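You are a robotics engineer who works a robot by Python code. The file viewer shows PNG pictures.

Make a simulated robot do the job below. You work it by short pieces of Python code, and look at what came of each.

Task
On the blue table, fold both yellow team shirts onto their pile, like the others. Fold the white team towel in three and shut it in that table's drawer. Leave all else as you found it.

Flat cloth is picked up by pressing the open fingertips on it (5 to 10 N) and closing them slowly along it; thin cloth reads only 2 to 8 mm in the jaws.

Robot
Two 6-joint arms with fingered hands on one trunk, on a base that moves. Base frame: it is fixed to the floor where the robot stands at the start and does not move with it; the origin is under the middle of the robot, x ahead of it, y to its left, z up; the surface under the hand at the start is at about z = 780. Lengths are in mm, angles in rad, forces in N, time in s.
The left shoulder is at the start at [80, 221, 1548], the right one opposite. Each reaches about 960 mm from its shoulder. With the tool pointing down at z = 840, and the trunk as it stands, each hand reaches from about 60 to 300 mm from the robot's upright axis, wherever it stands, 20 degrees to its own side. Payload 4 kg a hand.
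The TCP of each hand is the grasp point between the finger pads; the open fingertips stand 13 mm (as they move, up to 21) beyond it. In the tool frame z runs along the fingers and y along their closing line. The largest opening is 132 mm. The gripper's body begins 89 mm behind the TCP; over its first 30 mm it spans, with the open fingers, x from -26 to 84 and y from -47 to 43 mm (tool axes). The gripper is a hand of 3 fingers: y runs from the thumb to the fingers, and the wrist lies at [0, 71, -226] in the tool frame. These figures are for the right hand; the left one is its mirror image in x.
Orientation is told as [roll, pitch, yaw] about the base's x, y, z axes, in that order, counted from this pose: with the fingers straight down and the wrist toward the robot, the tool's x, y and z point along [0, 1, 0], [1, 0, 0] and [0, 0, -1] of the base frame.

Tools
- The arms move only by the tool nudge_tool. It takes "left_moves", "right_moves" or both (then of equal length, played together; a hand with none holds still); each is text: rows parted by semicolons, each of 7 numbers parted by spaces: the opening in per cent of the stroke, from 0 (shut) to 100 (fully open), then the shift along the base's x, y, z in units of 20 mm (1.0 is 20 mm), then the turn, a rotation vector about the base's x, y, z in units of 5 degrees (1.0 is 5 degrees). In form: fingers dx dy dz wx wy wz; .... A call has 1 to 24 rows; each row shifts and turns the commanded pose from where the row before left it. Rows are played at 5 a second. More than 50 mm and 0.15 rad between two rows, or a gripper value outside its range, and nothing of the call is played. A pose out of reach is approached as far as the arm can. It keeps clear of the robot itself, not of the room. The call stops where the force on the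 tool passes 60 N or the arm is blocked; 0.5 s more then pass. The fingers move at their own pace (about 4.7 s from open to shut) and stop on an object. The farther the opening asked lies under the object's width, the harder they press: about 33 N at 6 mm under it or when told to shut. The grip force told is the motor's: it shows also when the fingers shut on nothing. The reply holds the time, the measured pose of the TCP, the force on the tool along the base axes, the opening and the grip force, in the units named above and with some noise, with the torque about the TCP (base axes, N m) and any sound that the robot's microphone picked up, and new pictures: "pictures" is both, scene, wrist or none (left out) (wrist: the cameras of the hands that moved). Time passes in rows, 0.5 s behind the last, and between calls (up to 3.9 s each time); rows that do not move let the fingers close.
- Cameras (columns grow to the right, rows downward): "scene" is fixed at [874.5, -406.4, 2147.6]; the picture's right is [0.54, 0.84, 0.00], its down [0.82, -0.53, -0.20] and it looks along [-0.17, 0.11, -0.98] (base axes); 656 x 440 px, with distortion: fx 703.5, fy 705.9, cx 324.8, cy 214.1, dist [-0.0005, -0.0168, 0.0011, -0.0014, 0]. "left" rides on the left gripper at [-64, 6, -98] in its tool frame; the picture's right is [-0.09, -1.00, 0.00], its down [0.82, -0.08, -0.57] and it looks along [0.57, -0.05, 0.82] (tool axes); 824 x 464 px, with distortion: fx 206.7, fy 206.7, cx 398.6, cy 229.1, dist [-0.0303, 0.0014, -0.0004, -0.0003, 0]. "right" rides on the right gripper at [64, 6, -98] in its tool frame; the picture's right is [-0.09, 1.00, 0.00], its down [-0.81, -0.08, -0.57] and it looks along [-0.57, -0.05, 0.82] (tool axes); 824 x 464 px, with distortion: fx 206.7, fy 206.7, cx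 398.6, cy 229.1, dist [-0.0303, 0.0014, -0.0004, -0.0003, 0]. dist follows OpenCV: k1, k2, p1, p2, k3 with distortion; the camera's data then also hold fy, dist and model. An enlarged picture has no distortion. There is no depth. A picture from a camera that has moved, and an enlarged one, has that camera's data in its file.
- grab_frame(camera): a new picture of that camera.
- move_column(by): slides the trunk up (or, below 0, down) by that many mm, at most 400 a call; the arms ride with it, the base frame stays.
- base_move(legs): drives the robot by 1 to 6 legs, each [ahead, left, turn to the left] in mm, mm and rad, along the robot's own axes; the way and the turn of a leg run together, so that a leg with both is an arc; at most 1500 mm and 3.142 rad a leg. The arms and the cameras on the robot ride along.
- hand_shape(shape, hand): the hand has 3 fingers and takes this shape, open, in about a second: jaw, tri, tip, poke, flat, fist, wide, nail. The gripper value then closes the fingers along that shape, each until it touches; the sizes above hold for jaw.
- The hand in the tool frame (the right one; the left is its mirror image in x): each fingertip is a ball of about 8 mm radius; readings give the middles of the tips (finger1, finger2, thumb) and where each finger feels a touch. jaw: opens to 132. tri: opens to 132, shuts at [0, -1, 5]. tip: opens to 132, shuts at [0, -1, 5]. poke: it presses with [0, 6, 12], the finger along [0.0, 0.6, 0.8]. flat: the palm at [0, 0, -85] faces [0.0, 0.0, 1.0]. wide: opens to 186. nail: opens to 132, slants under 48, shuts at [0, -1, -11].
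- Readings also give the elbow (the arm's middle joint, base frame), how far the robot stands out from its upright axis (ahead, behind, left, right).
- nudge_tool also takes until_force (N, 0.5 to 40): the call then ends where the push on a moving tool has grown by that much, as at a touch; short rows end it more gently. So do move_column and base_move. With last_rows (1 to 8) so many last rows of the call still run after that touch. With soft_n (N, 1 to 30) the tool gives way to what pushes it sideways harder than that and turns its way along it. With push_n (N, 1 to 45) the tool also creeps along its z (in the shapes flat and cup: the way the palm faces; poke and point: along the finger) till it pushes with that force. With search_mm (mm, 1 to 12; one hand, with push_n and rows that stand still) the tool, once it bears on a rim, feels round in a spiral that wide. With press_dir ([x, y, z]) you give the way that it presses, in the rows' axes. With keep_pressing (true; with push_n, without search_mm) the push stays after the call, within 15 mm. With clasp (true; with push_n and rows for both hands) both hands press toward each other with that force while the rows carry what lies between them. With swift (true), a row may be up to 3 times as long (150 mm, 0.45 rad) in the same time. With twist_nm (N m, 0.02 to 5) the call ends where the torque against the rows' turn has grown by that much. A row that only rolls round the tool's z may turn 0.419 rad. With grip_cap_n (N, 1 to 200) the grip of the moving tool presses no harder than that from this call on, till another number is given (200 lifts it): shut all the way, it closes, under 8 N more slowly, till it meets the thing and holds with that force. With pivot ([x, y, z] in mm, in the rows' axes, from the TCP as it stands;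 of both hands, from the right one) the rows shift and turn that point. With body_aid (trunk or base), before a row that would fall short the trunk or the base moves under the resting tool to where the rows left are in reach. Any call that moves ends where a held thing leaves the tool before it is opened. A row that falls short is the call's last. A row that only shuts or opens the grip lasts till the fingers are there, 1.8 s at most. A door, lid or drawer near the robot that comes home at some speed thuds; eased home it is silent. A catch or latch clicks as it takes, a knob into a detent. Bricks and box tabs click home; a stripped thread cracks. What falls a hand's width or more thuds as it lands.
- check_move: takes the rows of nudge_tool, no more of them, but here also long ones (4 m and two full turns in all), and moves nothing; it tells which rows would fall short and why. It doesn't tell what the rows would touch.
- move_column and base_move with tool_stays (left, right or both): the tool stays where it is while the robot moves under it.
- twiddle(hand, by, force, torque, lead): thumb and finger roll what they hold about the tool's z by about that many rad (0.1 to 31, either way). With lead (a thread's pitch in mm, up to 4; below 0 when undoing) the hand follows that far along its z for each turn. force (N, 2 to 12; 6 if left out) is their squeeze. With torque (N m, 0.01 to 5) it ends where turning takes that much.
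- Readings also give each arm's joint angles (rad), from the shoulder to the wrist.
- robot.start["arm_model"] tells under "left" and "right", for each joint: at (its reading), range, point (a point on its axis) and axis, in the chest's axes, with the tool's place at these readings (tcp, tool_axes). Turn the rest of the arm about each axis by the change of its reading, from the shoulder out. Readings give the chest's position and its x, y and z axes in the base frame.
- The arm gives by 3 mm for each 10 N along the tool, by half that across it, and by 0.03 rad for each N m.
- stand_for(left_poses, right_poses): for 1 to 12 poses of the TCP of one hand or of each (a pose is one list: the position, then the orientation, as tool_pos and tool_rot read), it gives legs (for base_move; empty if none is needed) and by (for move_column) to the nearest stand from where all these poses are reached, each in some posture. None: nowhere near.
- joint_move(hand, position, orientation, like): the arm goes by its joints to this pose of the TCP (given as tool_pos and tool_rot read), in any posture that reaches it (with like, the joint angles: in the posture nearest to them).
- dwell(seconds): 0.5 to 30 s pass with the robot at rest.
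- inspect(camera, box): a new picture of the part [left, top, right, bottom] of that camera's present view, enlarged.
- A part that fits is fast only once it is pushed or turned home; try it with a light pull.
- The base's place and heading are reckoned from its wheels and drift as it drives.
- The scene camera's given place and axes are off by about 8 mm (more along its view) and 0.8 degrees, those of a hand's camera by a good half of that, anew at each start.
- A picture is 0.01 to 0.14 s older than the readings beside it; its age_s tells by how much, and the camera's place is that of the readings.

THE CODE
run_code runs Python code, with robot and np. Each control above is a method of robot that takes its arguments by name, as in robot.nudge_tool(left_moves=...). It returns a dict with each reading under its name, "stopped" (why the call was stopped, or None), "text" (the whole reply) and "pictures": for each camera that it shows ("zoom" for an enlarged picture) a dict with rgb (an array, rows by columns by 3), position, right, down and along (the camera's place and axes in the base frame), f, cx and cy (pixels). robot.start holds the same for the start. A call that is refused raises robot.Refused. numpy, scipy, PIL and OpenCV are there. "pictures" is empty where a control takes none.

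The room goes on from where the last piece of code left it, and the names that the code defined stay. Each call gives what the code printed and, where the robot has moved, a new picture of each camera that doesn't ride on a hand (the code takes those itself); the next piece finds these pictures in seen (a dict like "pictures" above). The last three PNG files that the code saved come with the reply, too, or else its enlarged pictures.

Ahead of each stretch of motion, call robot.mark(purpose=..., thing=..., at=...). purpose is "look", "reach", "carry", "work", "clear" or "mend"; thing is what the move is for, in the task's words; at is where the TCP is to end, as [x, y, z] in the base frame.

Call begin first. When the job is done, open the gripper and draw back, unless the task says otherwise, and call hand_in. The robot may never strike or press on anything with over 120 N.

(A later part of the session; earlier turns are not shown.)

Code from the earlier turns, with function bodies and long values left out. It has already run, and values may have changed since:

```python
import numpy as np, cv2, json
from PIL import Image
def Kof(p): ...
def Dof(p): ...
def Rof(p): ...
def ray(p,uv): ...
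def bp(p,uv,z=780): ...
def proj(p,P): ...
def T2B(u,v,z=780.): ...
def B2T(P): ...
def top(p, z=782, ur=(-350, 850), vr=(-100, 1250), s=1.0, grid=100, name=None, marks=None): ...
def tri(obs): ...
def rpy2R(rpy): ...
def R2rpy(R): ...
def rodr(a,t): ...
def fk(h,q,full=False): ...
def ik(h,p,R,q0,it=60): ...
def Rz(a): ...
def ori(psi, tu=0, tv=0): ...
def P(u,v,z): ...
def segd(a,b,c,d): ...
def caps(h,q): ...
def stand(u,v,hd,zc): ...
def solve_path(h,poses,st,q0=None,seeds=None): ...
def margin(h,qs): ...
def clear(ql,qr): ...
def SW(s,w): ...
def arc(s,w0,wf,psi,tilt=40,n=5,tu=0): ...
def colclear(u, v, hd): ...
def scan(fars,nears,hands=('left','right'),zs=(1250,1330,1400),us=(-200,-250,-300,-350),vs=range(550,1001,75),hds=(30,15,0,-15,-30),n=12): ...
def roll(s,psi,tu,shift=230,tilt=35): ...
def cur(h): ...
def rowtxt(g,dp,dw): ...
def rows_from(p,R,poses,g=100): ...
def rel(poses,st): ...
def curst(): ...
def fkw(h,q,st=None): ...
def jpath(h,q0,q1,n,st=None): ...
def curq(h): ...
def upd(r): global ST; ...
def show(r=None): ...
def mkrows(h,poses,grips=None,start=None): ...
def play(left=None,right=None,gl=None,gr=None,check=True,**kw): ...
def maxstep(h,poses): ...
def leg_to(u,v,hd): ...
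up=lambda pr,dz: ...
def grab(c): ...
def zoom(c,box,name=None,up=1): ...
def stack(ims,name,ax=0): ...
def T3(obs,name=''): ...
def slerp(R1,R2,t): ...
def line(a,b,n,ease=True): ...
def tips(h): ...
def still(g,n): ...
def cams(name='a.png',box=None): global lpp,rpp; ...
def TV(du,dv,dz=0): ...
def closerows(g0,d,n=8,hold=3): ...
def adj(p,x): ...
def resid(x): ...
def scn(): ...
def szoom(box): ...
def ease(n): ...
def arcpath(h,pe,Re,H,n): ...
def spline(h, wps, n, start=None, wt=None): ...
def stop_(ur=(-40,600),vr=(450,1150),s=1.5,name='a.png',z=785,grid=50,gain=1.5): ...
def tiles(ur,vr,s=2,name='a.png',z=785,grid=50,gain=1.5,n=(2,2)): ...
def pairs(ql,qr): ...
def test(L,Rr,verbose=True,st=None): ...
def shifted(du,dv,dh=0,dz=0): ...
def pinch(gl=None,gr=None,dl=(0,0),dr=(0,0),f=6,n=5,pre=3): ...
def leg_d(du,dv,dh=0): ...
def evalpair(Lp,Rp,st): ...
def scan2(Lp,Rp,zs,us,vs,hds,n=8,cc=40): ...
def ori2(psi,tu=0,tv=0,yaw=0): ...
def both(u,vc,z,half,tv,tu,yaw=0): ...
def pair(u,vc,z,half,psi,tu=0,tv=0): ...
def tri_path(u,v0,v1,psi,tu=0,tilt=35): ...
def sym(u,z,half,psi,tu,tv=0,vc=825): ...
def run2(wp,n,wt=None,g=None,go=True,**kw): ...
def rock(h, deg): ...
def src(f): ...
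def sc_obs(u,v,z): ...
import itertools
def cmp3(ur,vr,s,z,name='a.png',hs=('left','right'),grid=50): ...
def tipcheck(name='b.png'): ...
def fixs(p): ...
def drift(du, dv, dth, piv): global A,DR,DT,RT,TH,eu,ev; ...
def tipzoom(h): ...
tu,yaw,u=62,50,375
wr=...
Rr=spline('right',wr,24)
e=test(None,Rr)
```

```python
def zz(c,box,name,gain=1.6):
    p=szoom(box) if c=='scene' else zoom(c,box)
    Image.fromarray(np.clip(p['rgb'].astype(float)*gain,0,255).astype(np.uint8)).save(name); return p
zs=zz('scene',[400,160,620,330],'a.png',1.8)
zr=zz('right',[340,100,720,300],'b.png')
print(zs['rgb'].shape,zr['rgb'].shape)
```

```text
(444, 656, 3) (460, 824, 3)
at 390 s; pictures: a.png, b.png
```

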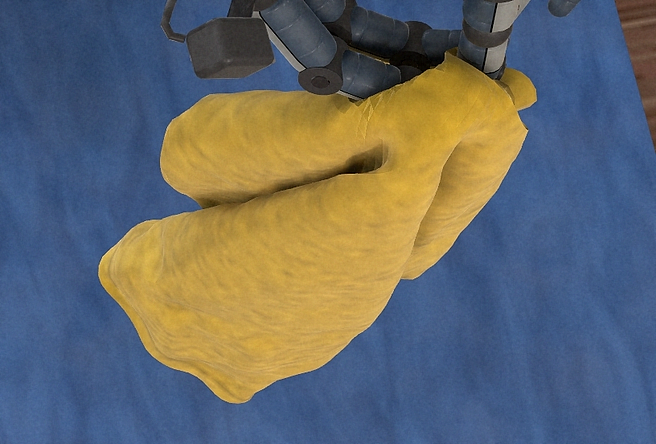

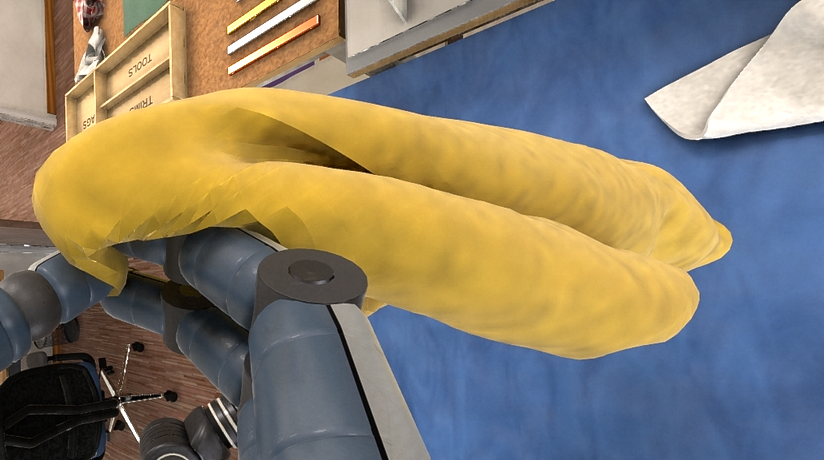

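```python
T3([(zs,(100,270)),(zr,(731,238))],'lobe far')
T3([(zs,(163,150)),(zr,(698,300))],'lobe near')
T3([(zs,(240,402)),(zr,(640,162))],'far bump')
T3([(zs,(205,97)),(zr,(585,357))],'near bump')
print(proj(lpp,np.array([P(375,740,z) for z in (800,900,1000,1100)])))
```

```text
lobe far [ 391.   642.4 1057.1] [3.9 3.9]
lobe near [ 361.1  648.2 1270.8] [3.7 3.7]
far bump [ 465.8  696.3 1025.1] [18.8 18.8]
near bump [ 338.7  674.  1266.9] [3.8 3.8]
[[   542.59    198.66]
 [   611.56    221.14]
 [   757.38    270.45]
 [-10000.   -10000.  ]]
at 390 s; pictures: none, as the robot has not moved
```

```python
wr=[(P(340,800,1250),ori2(-155,52,0,45))]
Rr=spline('right',wr,8); e=test(None,Rr); print(maxstep('right',Rr))
if max(e[:2])<2 and e[2]>3 and maxstep('right',Rr)[0]<50:
    robot.mark(purpose='carry',thing='yellow team shirt 2',at=list(map(float,wr[-1][0])))
    r=play(None,Rr,None,0); show()
    cams('b.png')
    zs=zz('scene',[360,130,620,330],'a.png',1.8)
    zl=zz('left',[520,120,824,400],'c.png',1.4)
```

```text
err 0 0.0 clear 185 25 margins [1.65 0.94 0.3  2.15 0.48 1.03] [1.57 1.38 0.19 1.77 0.66 0.4 ]
(np.float64(31.754779778930654), np.float64(0.030555597342097274))
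left T [259.  965.6 962.2] z [ 0.26  0.   -0.97] y [-0.5   0.86 -0.13] F [0.9, 0.0, 0.0] w 32.6 ff 0.0 q [ 0.21 -0.21  0.    2.27  0.71 -1.53  1.97]
right T [ 339.6  800.8 1249.9] z [ 0.56  0.56 -0.62] y [-0.09 -0.7  -0.71] F [1.1, 1.2, -3.3] w 8.8 ff 33.0 q [-0.31  0.23  0.    2.39  0.81 -1.2   2.42]
robot [-187.  747. 1420.] 0.3 t 392.4 stopped None
at 393 s; pictures: scene, b.png, a.png, c.png
```

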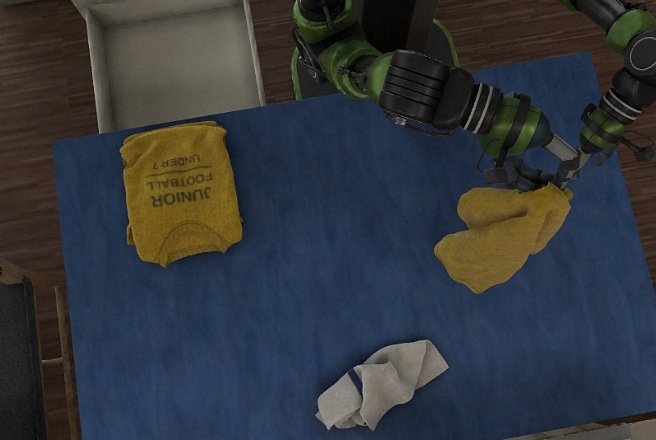

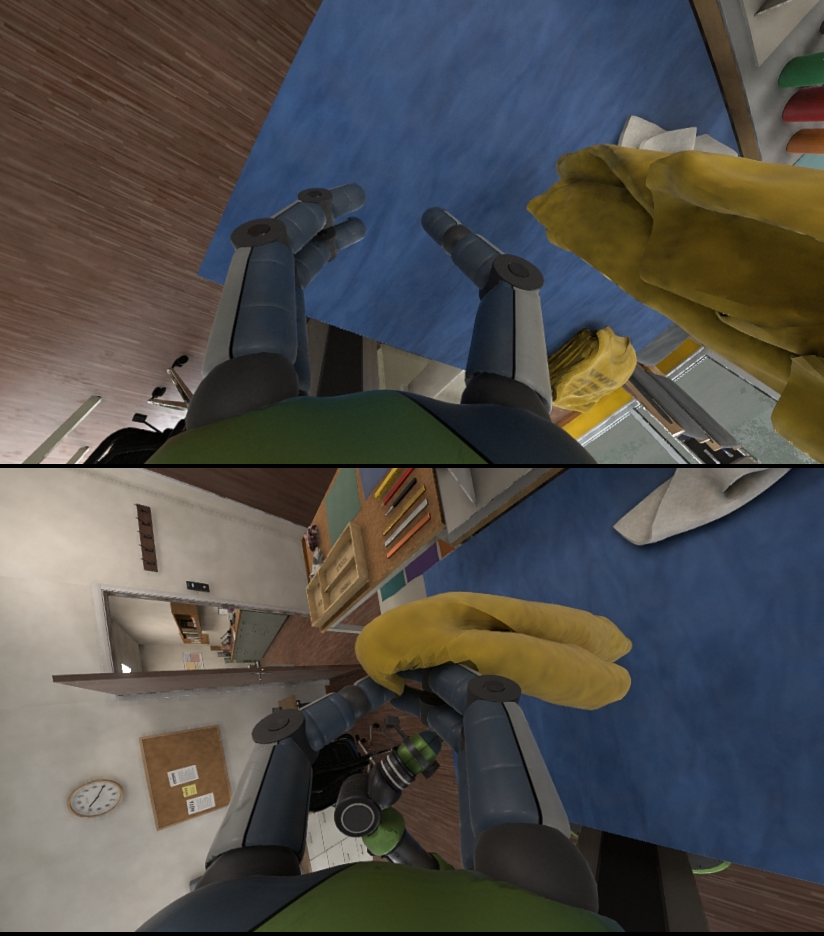

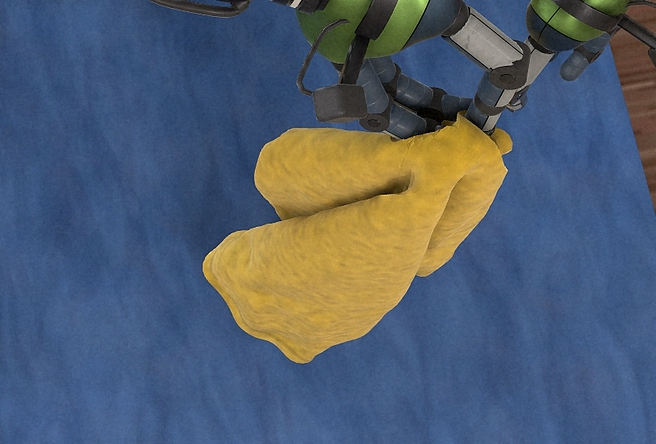

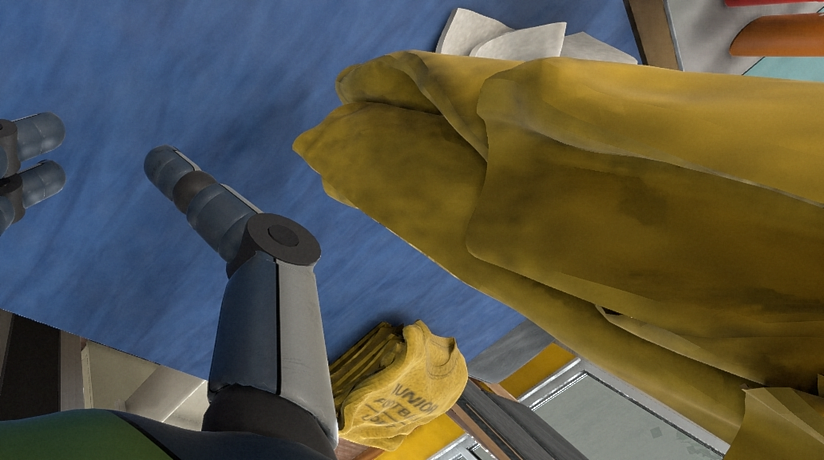

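```python
def side(h,c,w=300,zr=(780,1100),s=3,name='a.png',gain=2.0,n=(2,2),grid=50):
    # view on the vertical plane through c (table u,v) that faces the camera
    p0=grab(h); C=T2B(c[0],c[1],0); o=np.array(p0['position'],float); d=C-o; d[2]=0; d/=np.linalg.norm(d); rt=np.array([d[1],-d[0],0])
    xs=np.arange(-w/2,w/2,1/s); zs_=np.arange(zr[1],zr[0],-1/s); X,Z=np.meshgrid(xs,zs_)
    W=C+X[...,None]*rt+Z[...,None]*np.array([0,0,1.]); im=np.zeros(X.shape+(3,),np.uint8)
    H_,W_=X.shape
    for i in range(n[0]):
        for j in range(n[1]):
            sl=(slice(i*H_//n[0],(i+1)*H_//n[0]),slice(j*W_//n[1],(j+1)*W_//n[1])); pts=W[sl].reshape(-1,3)
            uv=proj(p0,pts); ok=(uv[:,0]>=0)&(uv[:,0]<824)&(uv[:,1]>=0)&(uv[:,1]<464)
            if ok.sum()<50: continue
            box=[max(0,uv[ok,0].min()-8),max(0,uv[ok,1].min()-8),min(824,uv[ok,0].max()+8),min(464,uv[ok,1].max()+8)]
            p=zoom(h,box); uv=proj(p,pts).reshape(W[sl].shape[:2]+(2,)).astype(np.float32)
            im[sl]=cv2.remap(np.ascontiguousarray(np.clip(p['rgb'].astype(float)*gain,0,255).astype(np.uint8)),uv[...,0],uv[...,1],cv2.INTER_CUBIC)
    for z in range(int(np.ceil(zr[0]/grid))*grid,int(zr[1])+1,grid):
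        y=int((zr[1]-z)*s); cv2.line(im,(0,y),(15,y),(255,255,255),1); cv2.putText(im,str(z),(2,y-2),0,.42,(255,255,255),1,cv2.LINE_AA)
    if name: Image.fromarray(im).save(name)
    return dict(p=p0,W=W,im=im)
def so(sv,x,y): return (sv['p'],proj(sv['p'],sv['W'][int(y),int(x)])[0])
sv=side('left',(365,770),300,(780,1090),3,'a.png',2.2)
```

```text
at 393 s; pictures: a.png
```

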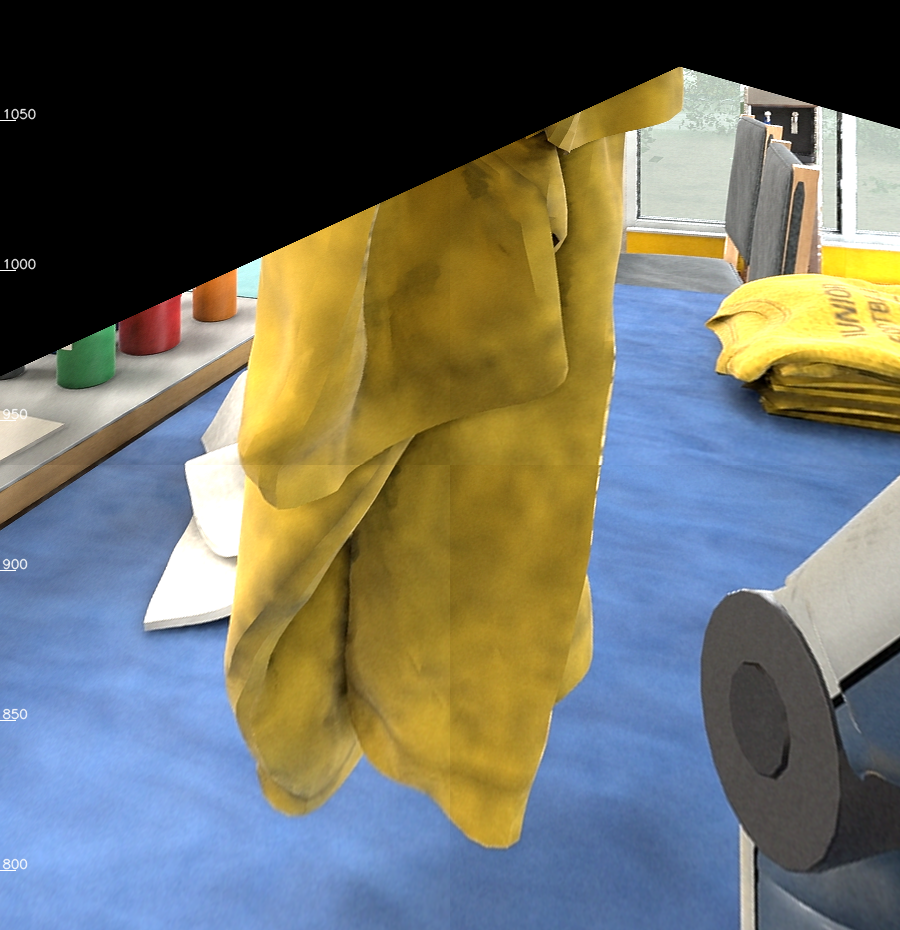

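```python
s1=side('left',(365,770),170,(795,925),6,'a.png',2.6,n=(2,2))
s2=side('left',(365,770),170,(905,1065),6,'b.png',2.8,n=(2,2))
zs=zz('scene',[425,175,545,300],'c.png',1.8)
```

```text
at 393 s; pictures: a.png, b.png, c.png
```

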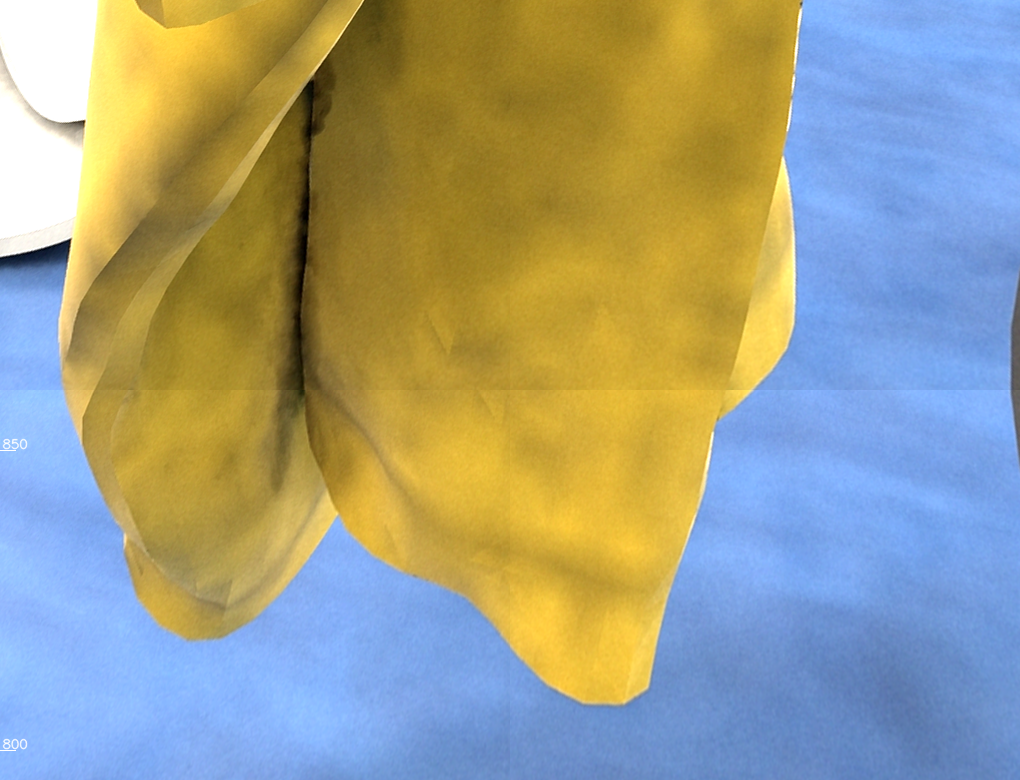

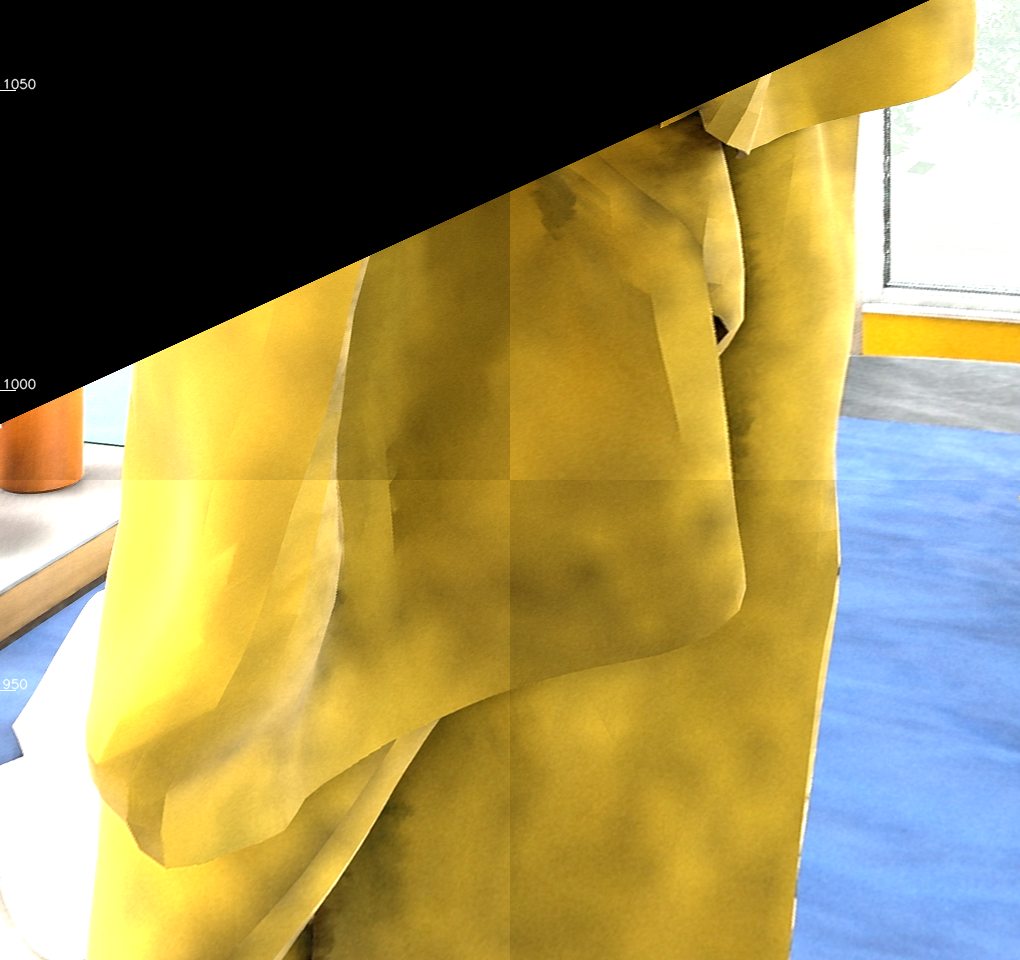

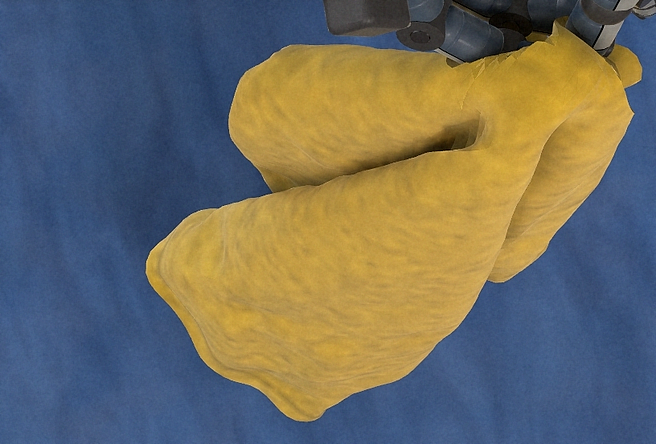

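```python
wr=[(P(350,760,1170),ori2(-155,48,0,40)),(P(370,600,1020),ori2(-150,38,0,20)),(P(380,440,905),ori2(-145,25,0,0))]
Rr=spline('right',wr,16); e=test(None,Rr); print(maxstep('right',Rr))
if max(e[:2])<2 and e[2]>3 and maxstep('right',Rr)[0]<50:
    robot.mark(purpose='work',thing='yellow team shirt 2',at=list(map(float,wr[-1][0])))
    r=play(None,Rr,None,0); show()
    cams('b.png')
    tiles((230,560),(330,880),s=2.4,name='a.png',z=800,grid=50,gain=1.7,n=(2,2))
```

```text
err 0 0.0 clear 174 25 margins [1.65 0.94 0.3  2.15 0.48 1.03] [1.51 1.03 0.2  1.98 0.83 0.62]
(np.float64(41.59066768098319), np.float64(0.06725537087977422))
left T [259.  965.1 962.3] z [ 0.26  0.   -0.97] y [-0.5   0.86 -0.13] F [1.0, 0.1, 0.2] w 32.6 ff 0.2 q [ 0.21 -0.21  0.    2.27  0.71 -1.53  1.97]
right T [379.7 439.1 904.6] z [ 0.43 -0.   -0.9 ] y [-0.74 -0.57 -0.35] F [0.1, 1.2, -0.7] w 8.5 ff 32.9 q [ 0.36 -0.06  0.    1.86  0.81 -1.04  1.94]
robot [-187.  747. 1420.] 0.3 t 397.1 stopped None
at 397 s; pictures: scene, b.png, a.png
```

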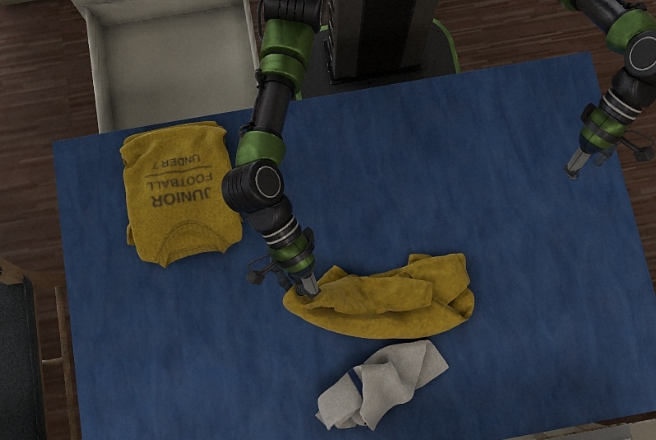

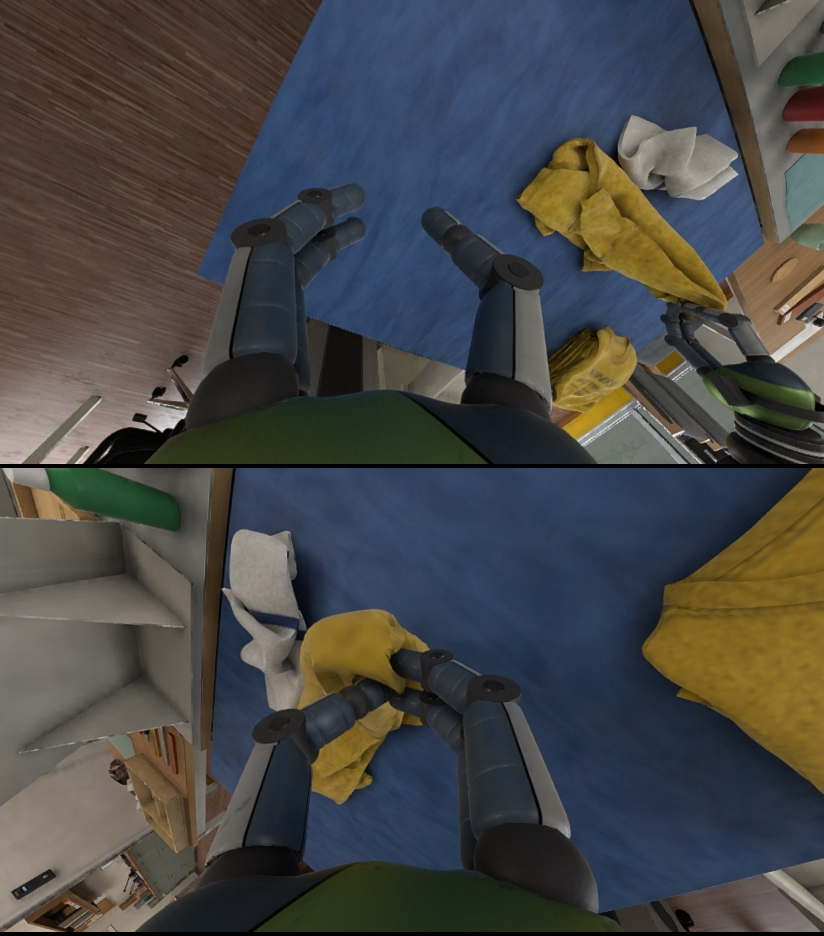

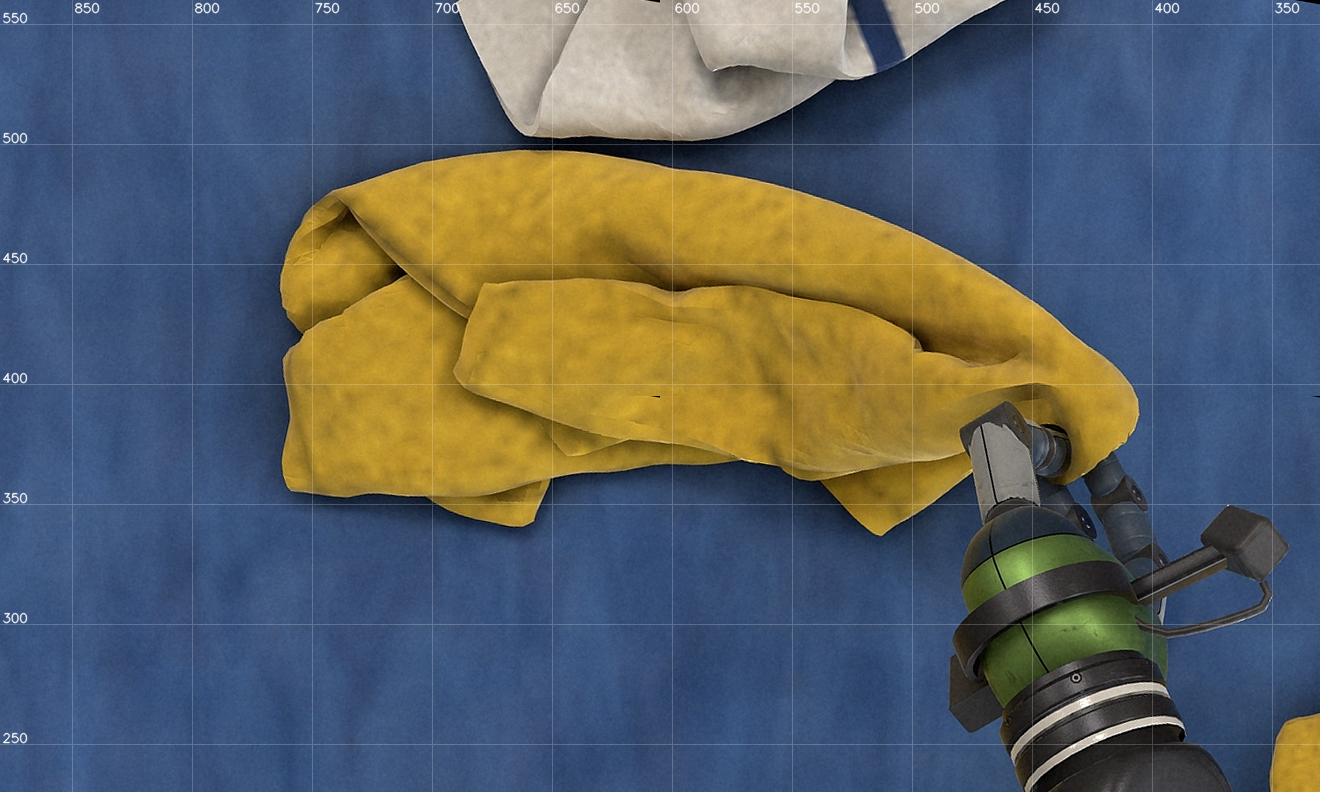

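```python
tiles((320,510),(600,790),s=5.5,name='a.png',z=800,grid=50,gain=1.9,n=(2,2))
zz('left',[505,125,660,285],'b.png',1.7)
zz('left',[600,190,760,340],'c.png',1.7)
```

```text
at 397 s; pictures: a.png, b.png, c.png
```

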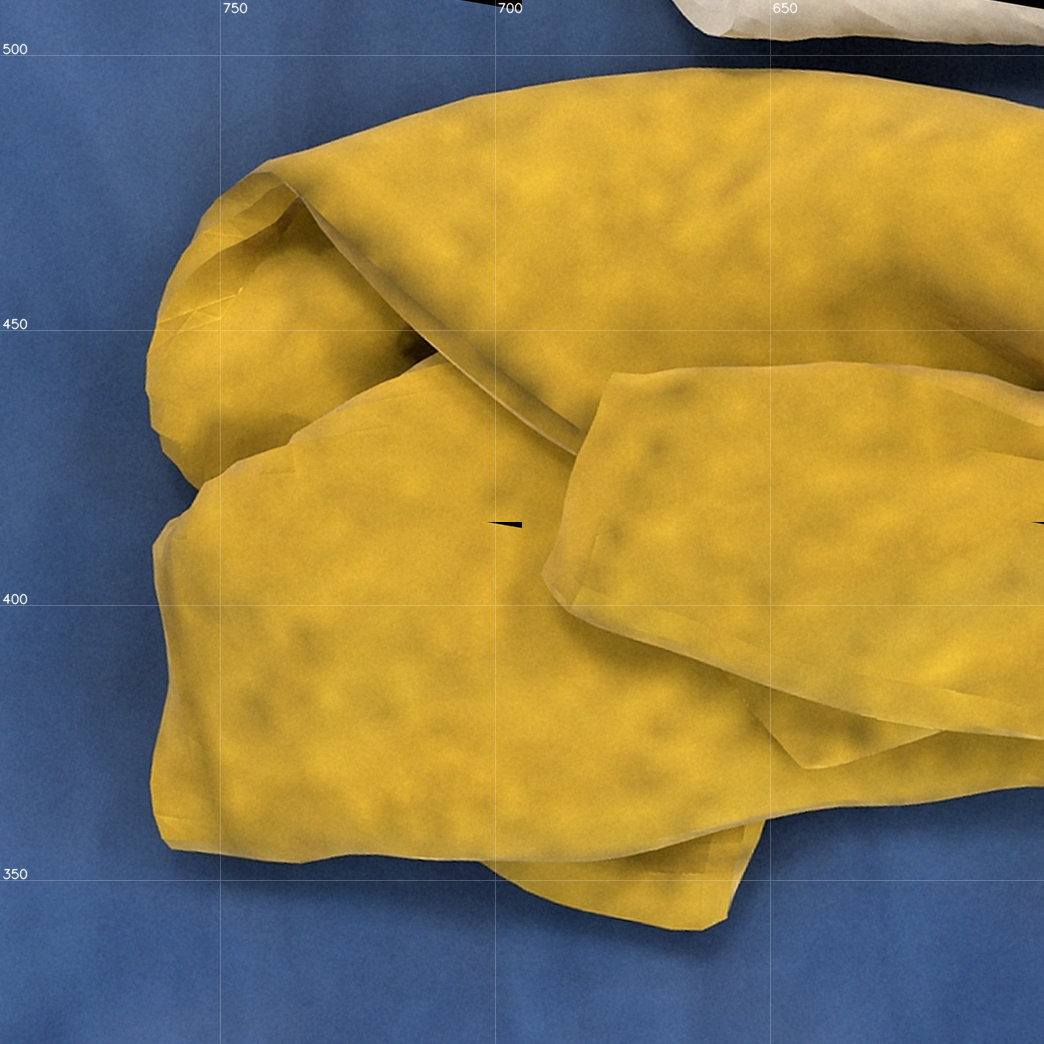

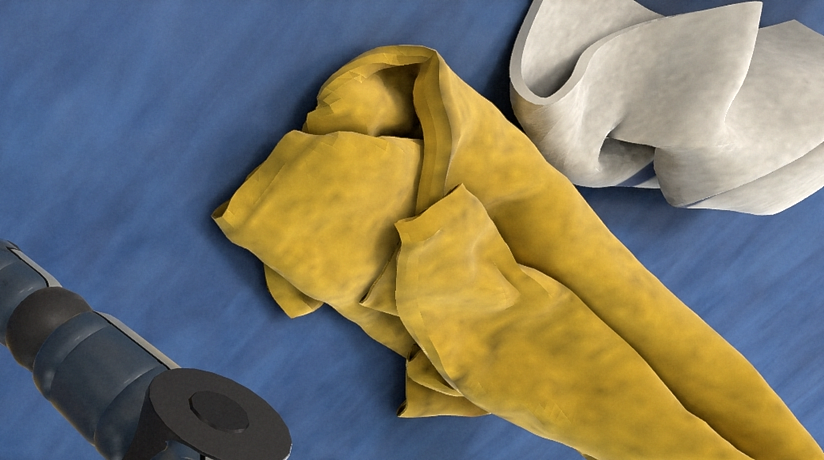

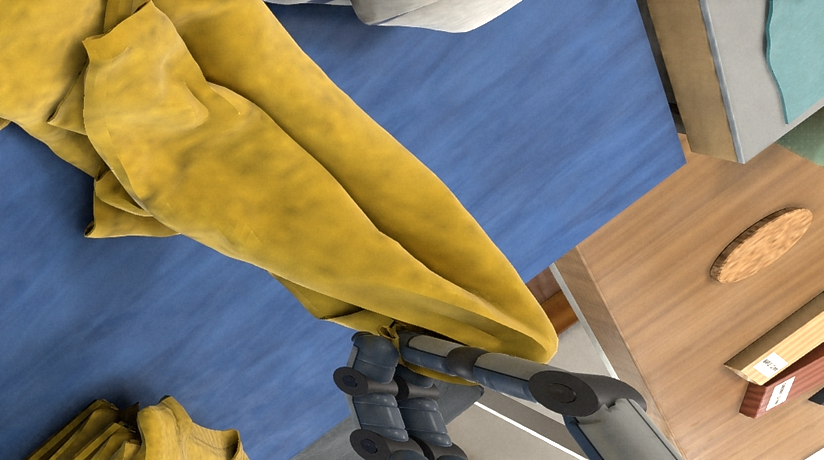

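```python
zl=zoom('left',[505,125,660,285]); sp=scn()
def sc_obs(u,v,z): return (sp,proj(sp,P(u,v,z))[0])
T3([sc_obs(356,759,800),(zl,(212,217))],'corner A')
T3([sc_obs(411,762,800),(zl,(292,131))],'A2')
T3([sc_obs(341,662,800),(zl,(292,317))],'B')
T3([sc_obs(370,644,800),(zl,(362,303))],'C')
T3([sc_obs(405,691,800),(zl,(397,222))],'flap1')
T3([sc_obs(442,679,800),(zl,(463,185))],'flap2')
T3([sc_obs(338,513,800),(zl,(398,416))],'D')
Rg=ori2(130,5,0,0); G=P(364,756,803)
L=spline('left',[(G+[0,0,55],Rg)],8); e=test(L+line(L[-1],(G,Rg),3),None); print(maxstep('left',L))
if max(e[:2])<2 and e[2]>3:
    robot.mark(purpose='reach',thing='yellow team shirt 2',at=list(map(float,G)))
    r=play(L,None,22,None); show()
    zz('left',[230,60,620,330],'b.png',1.5)
```

```text
corner A [353.6 762.9 781.5] [0.5 0.5]
A2 [410.7 764.9 788. ] [0.5 0.5]
B [339.1 664.4 783.7] [0. 0.]
C [369.5 644.4 796.4] [0.3 0.3]
flap1 [406.3 689.2 811.8] [0.5 0.5]
flap2 [441.8 676.3 814.5] [0.9 0.9]
D [335.2 513.6 780.4] [0.6 0.6]
err 0.0 0 clear 209 31 margins [1.5  0.96 0.35 2.2  0.53 0.45] [1.5  1.09 0.7  2.05 0.96 1.06]
(np.float64(40.51722839898799), np.float64(0.03763260720864327))
left T [364.1 756.7 858.1] z [ 0.09 -0.   -1.  ] y [-0.64  0.77 -0.06] F [0.6, 0.0, 0.2] w 27.7 ff 0.1 q [-0.37  0.14  0.    1.61  0.34 -1.07  2.55]
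right T [379.6 438.7 904.6] z [ 0.43 -0.   -0.9 ] y [-0.74 -0.57 -0.35] F [0.0, 1.4, -0.5] w 8.3 ff 33.0 q [ 0.36 -0.06  0.    1.86  0.81 -1.04  1.94]
robot [-187.  747. 1420.] 0.3 t 400.2 stopped None
at 400 s; pictures: scene, b.png
```

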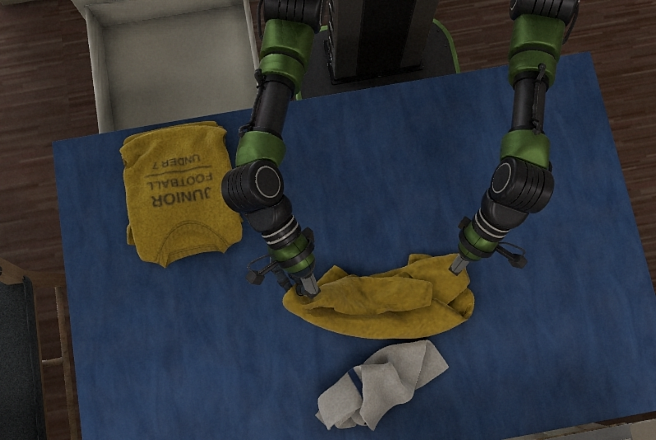

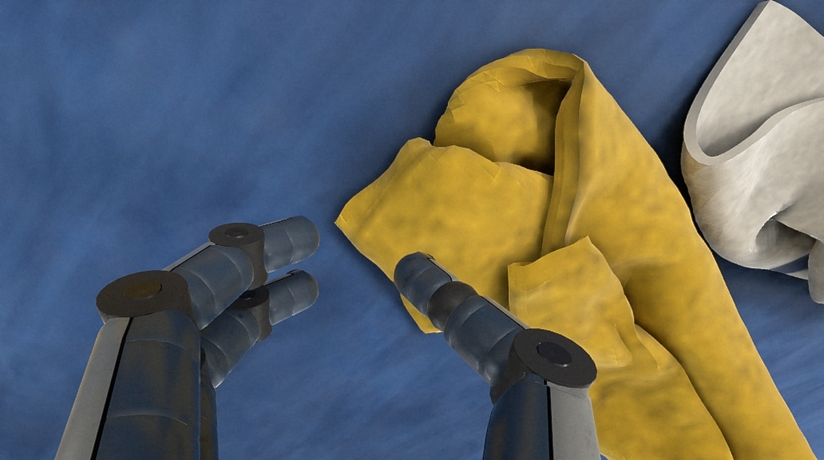

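```python
zz('left',[380,80,540,220],'a.png',1.6)
zz('left',[440,170,620,300],'b.png',1.6)
zz('right',[290,180,440,345],'c.png',1.6)
```

```text
at 400 s; pictures: a.png, b.png, c.png
```

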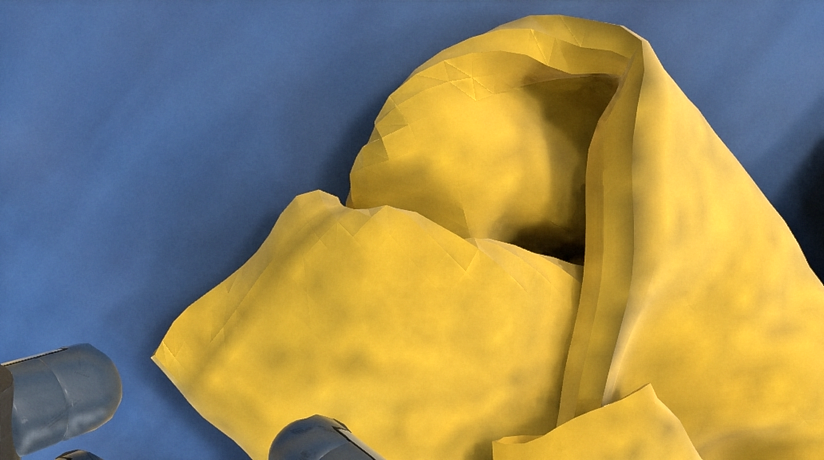

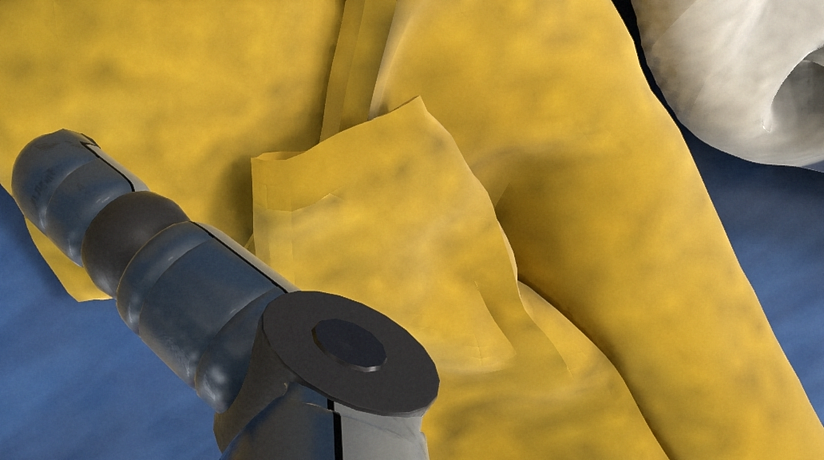

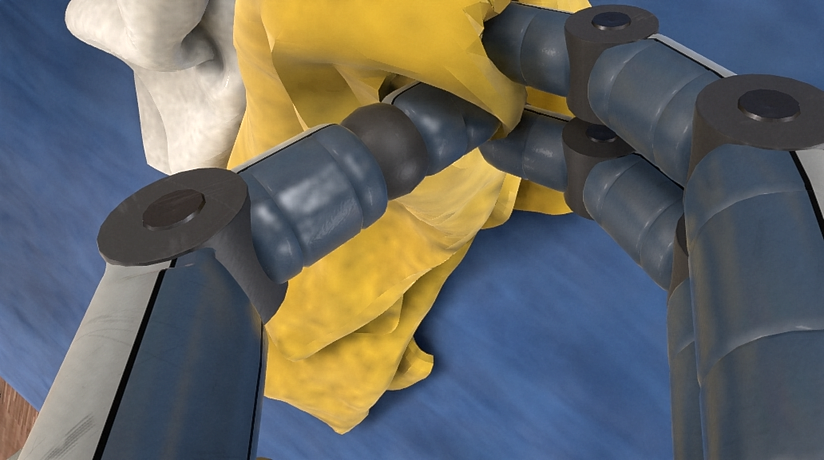

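```python
Rg=ori2(132,3,0,0); G=P(364,752,801)
L=line(cur('left'),(G,Rg),4)
r=play(L,None,18,None); print(tips('left'))
r=pinch(gl=18,f=6,n=4,pre=2); show(); print(tips('left'))
zz('left',[280,110,540,300],'b.png',1.5)
```

```text
[[360.86 774.06 795.4 ]
 [343.24 758.35 795.3 ]
 [378.45 736.95 797.23]]
left T [365.1 751.9 792.4] z [ 0.05 -0.   -1.  ] y [-0.67  0.74 -0.04] F [0.4, 1.4, 5.7] w 7.0 ff 32.7 q [-0.38  0.17  0.    1.39  0.36 -0.9   2.53]
right T [379.3 438.7 904.9] z [ 0.43 -0.   -0.9 ] y [-0.74 -0.57 -0.35] F [0.0, 1.4, -0.9] w 8.3 ff 33.3 q [ 0.36 -0.06  0.    1.86  0.81 -1.04  1.94]
robot [-187.  747. 1420.] 0.3 t 404.8 stopped None
[[371.16 762.72 790.28]
 [351.19 749.68 788.98]
 [367.4  748.97 792.83]]
at 405 s; pictures: scene, b.png
```

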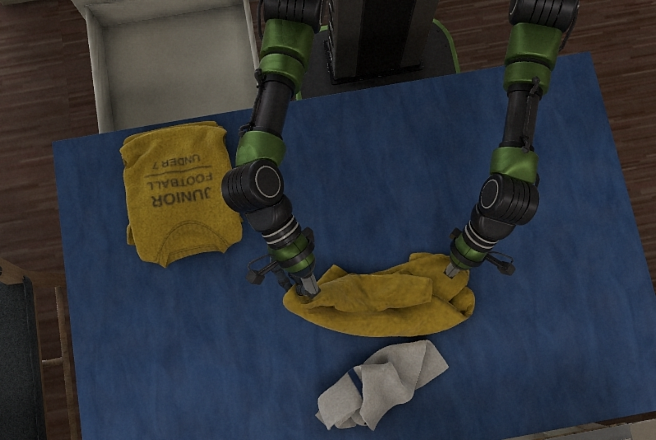

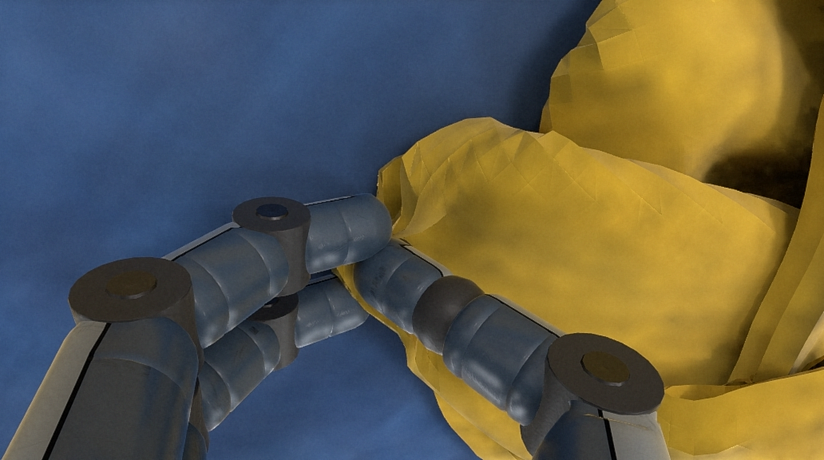

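```python
wp=[((P(360,830,950),ori2(128,15,0)),(P(365,470,985),ori2(-138,28,0))),
    ((P(395,950,1130),ori2(118,38,-5)),(P(390,565,1135),ori2(-125,42,5))),
    ((P(425,1030,1250),ori2(110,55,-10)),(P(425,635,1250),ori2(-115,55,10)))]
run2(wp,16,go=False)
robot.mark(purpose='work',thing='yellow team shirt 2',at=list(map(float,P(425,832,1250))))
r=run2(wp,16,g=0)
cams('b.png')
zs=zz('scene',[330,150,656,400],'a.png',1.8)
```

```text
err 0.0 0.4 clear 222 48 margins [1.42 1.18 0.31 1.63 0.42 0.48] [1.51 1.08 0.21 2.07 0.66 0.95]
((np.float64(42.55845819161565), np.float64(0.08748428232020769)), (np.float64(33.34956586138555), np.float64(0.06572186776132219)))
err 0.0 0.4 clear 222 48 margins [1.42 1.18 0.31 1.63 0.42 0.48] [1.51 1.08 0.21 2.07 0.66 0.95]
left T [ 425.1 1031.4 1247.6] z [ 0.81 -0.17 -0.57] y [-0.07  0.93 -0.37] F [2.0, 0.0, 1.8] w 5.9 ff 32.6 q [ 0.45  0.36  0.    2.22  1.23 -1.59  1.75]
right T [ 425.7  636.6 1250.2] z [ 0.8   0.18 -0.57] y [-0.11 -0.89 -0.44] F [1.2, 2.7, -2.7] w 7.9 ff 32.8 q [-0.02  0.27  0.    2.36  0.78 -1.35  2.  ]
robot [-187.  747. 1420.] 0.3 t 409.0 stopped None
   left joints allow a turn about the tool's z of [0.524, -1.222]
   right joints allow a turn about the tool's z of [0.873, -0.873]
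   stops so far 1
at 410 s; pictures: scene, b.png, a.png
```

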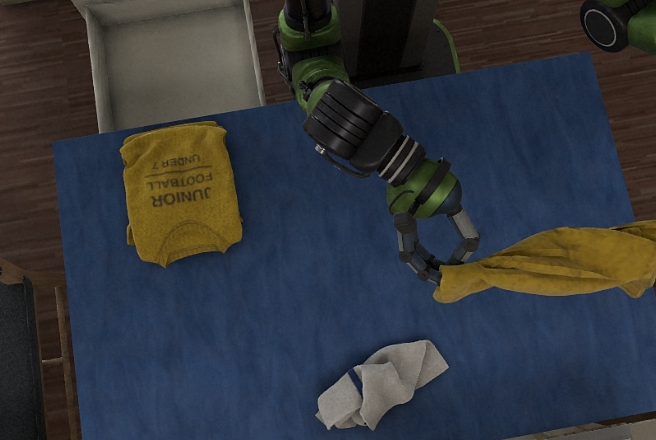

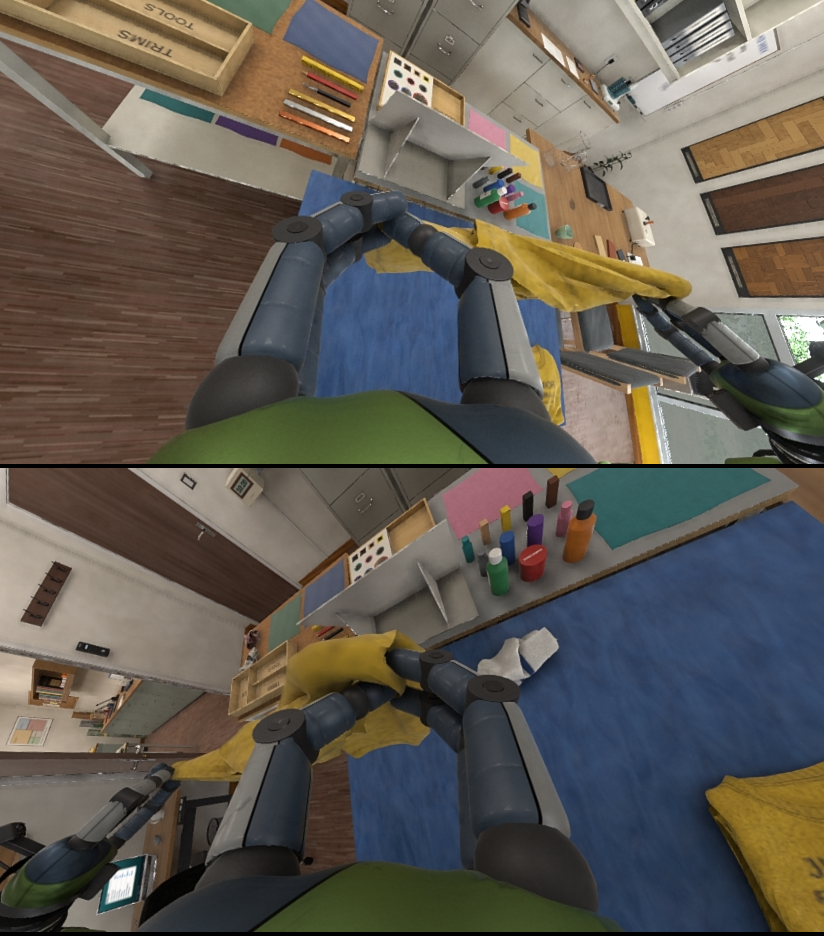

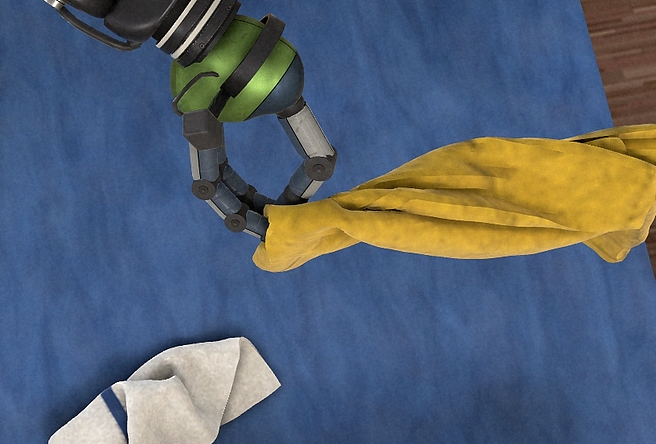

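```python
zz('left',[350,190,710,340],'a.png',1.6)
zz('right',[150,140,450,340],'b.png',1.6)
zz('scene',[420,200,656,330],'c.png',1.8)
```

```text
at 410 s; pictures: a.png, b.png, c.png
```

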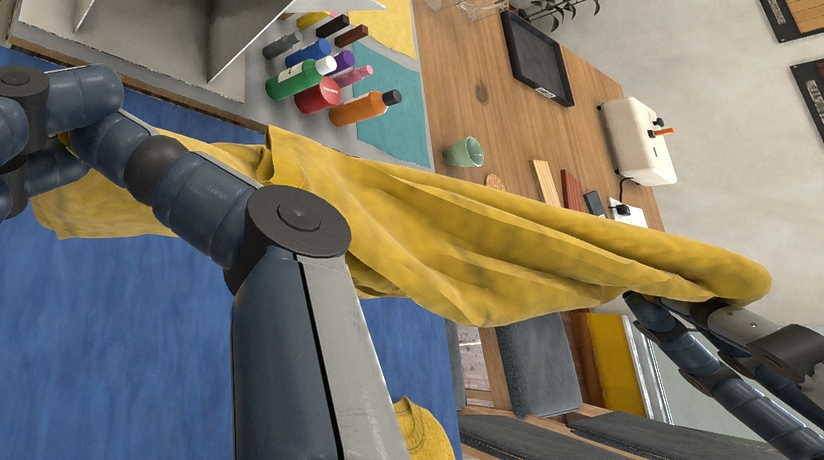

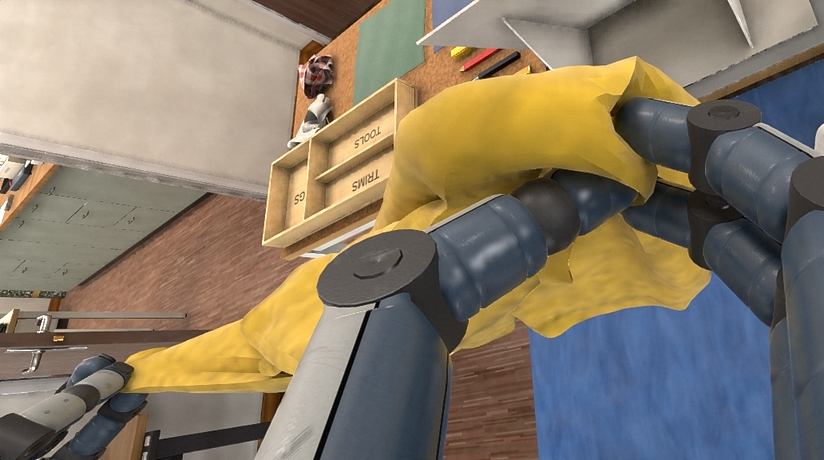

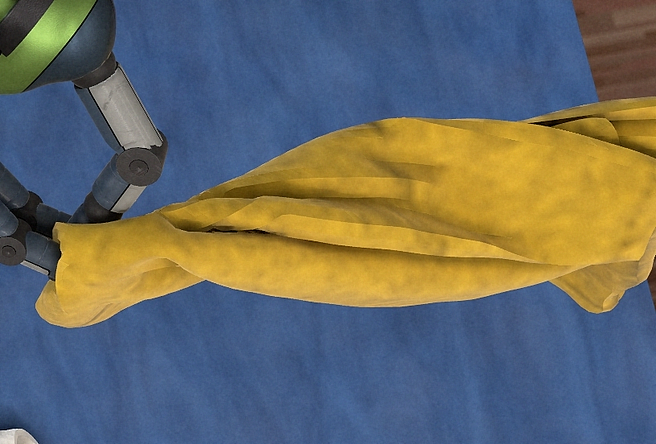

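```python
wp=[((P(410,960,1380),ori2(115,60,-10,-15)),(P(405,700,1170),ori2(-125,52,10,5))),
    ((P(395,900,1440),ori2(120,62,-10,-25)),(P(360,690,1090),ori2(-135,52,5,15)))]
run2(wp,9,go=False)
wr=[(P(250,570,1090),ori2(-160,66,0,55))]
Rr=spline('right',wr,8,start=wp[-1][1]); q,w=solve_path('right',spline('right',[x[1] for x in wp],9)+Rr,curst(),curq('right')); print(w,margin('right',q))
robot.mark(purpose='work',thing='yellow team shirt 2',at=list(map(float,wp[-1][0][0])))
L=spline('left',[x[0] for x in wp],10); R1=spline('right',[x[1] for x in wp]+wr,18)
L=L+[L[-1]]*8
e=test(L,R1); print(maxstep('left',L),maxstep('right',R1))
gr=[0]*6+[10,20,30]+[34]*9
if max(e[:2])<2 and e[2]>3:
    r=play(L,R1,0,gr); show()
    cams('b.png')
```

```text
err 0.0 0.0 clear 251 39 margins [1.43 1.4  0.34 1.39 0.38 0.83] [1.69 0.99 0.23 1.96 0.7  0.96]
((np.float64(33.25775571026164), np.float64(0.05508025007572368)), (np.float64(25.827048696240684), np.float64(0.03871849465864613)))
0.07223078219357928 [1.28 0.9  0.23 1.   0.33 0.96]
err 0.4 0.0 clear 252 5 margins [1.43 1.4  0.34 1.39 0.38 0.83] [1.28 0.88 0.23 1.   0.33 0.96]
(np.float64(30.030012294253574), np.float64(0.04972225493343231)) (np.float64(35.68646453253833), np.float64(0.07516858652714295))
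left T [ 394.3  898.6 1440.1] z [ 0.72 -0.53 -0.46] y [ 0.27  0.81 -0.51] F [3.5, 0.7, 1.4] w 5.8 ff 32.9 q [ 0.29  0.76  0.    2.23  1.48 -1.58  2.18]
right T [ 249.1  569.  1090.1] z [ 0.52  0.75 -0.41] y [ 0.06 -0.51 -0.86] F [1.5, 1.8, -4.1] w 42.7 ff 0.1 q [ 0.6  -0.23  0.    2.14  1.87 -1.68  1.61]
robot [-187.  747. 1420.] 0.3 t 414.9 stopped None
at 417 s; pictures: scene, b.png
```

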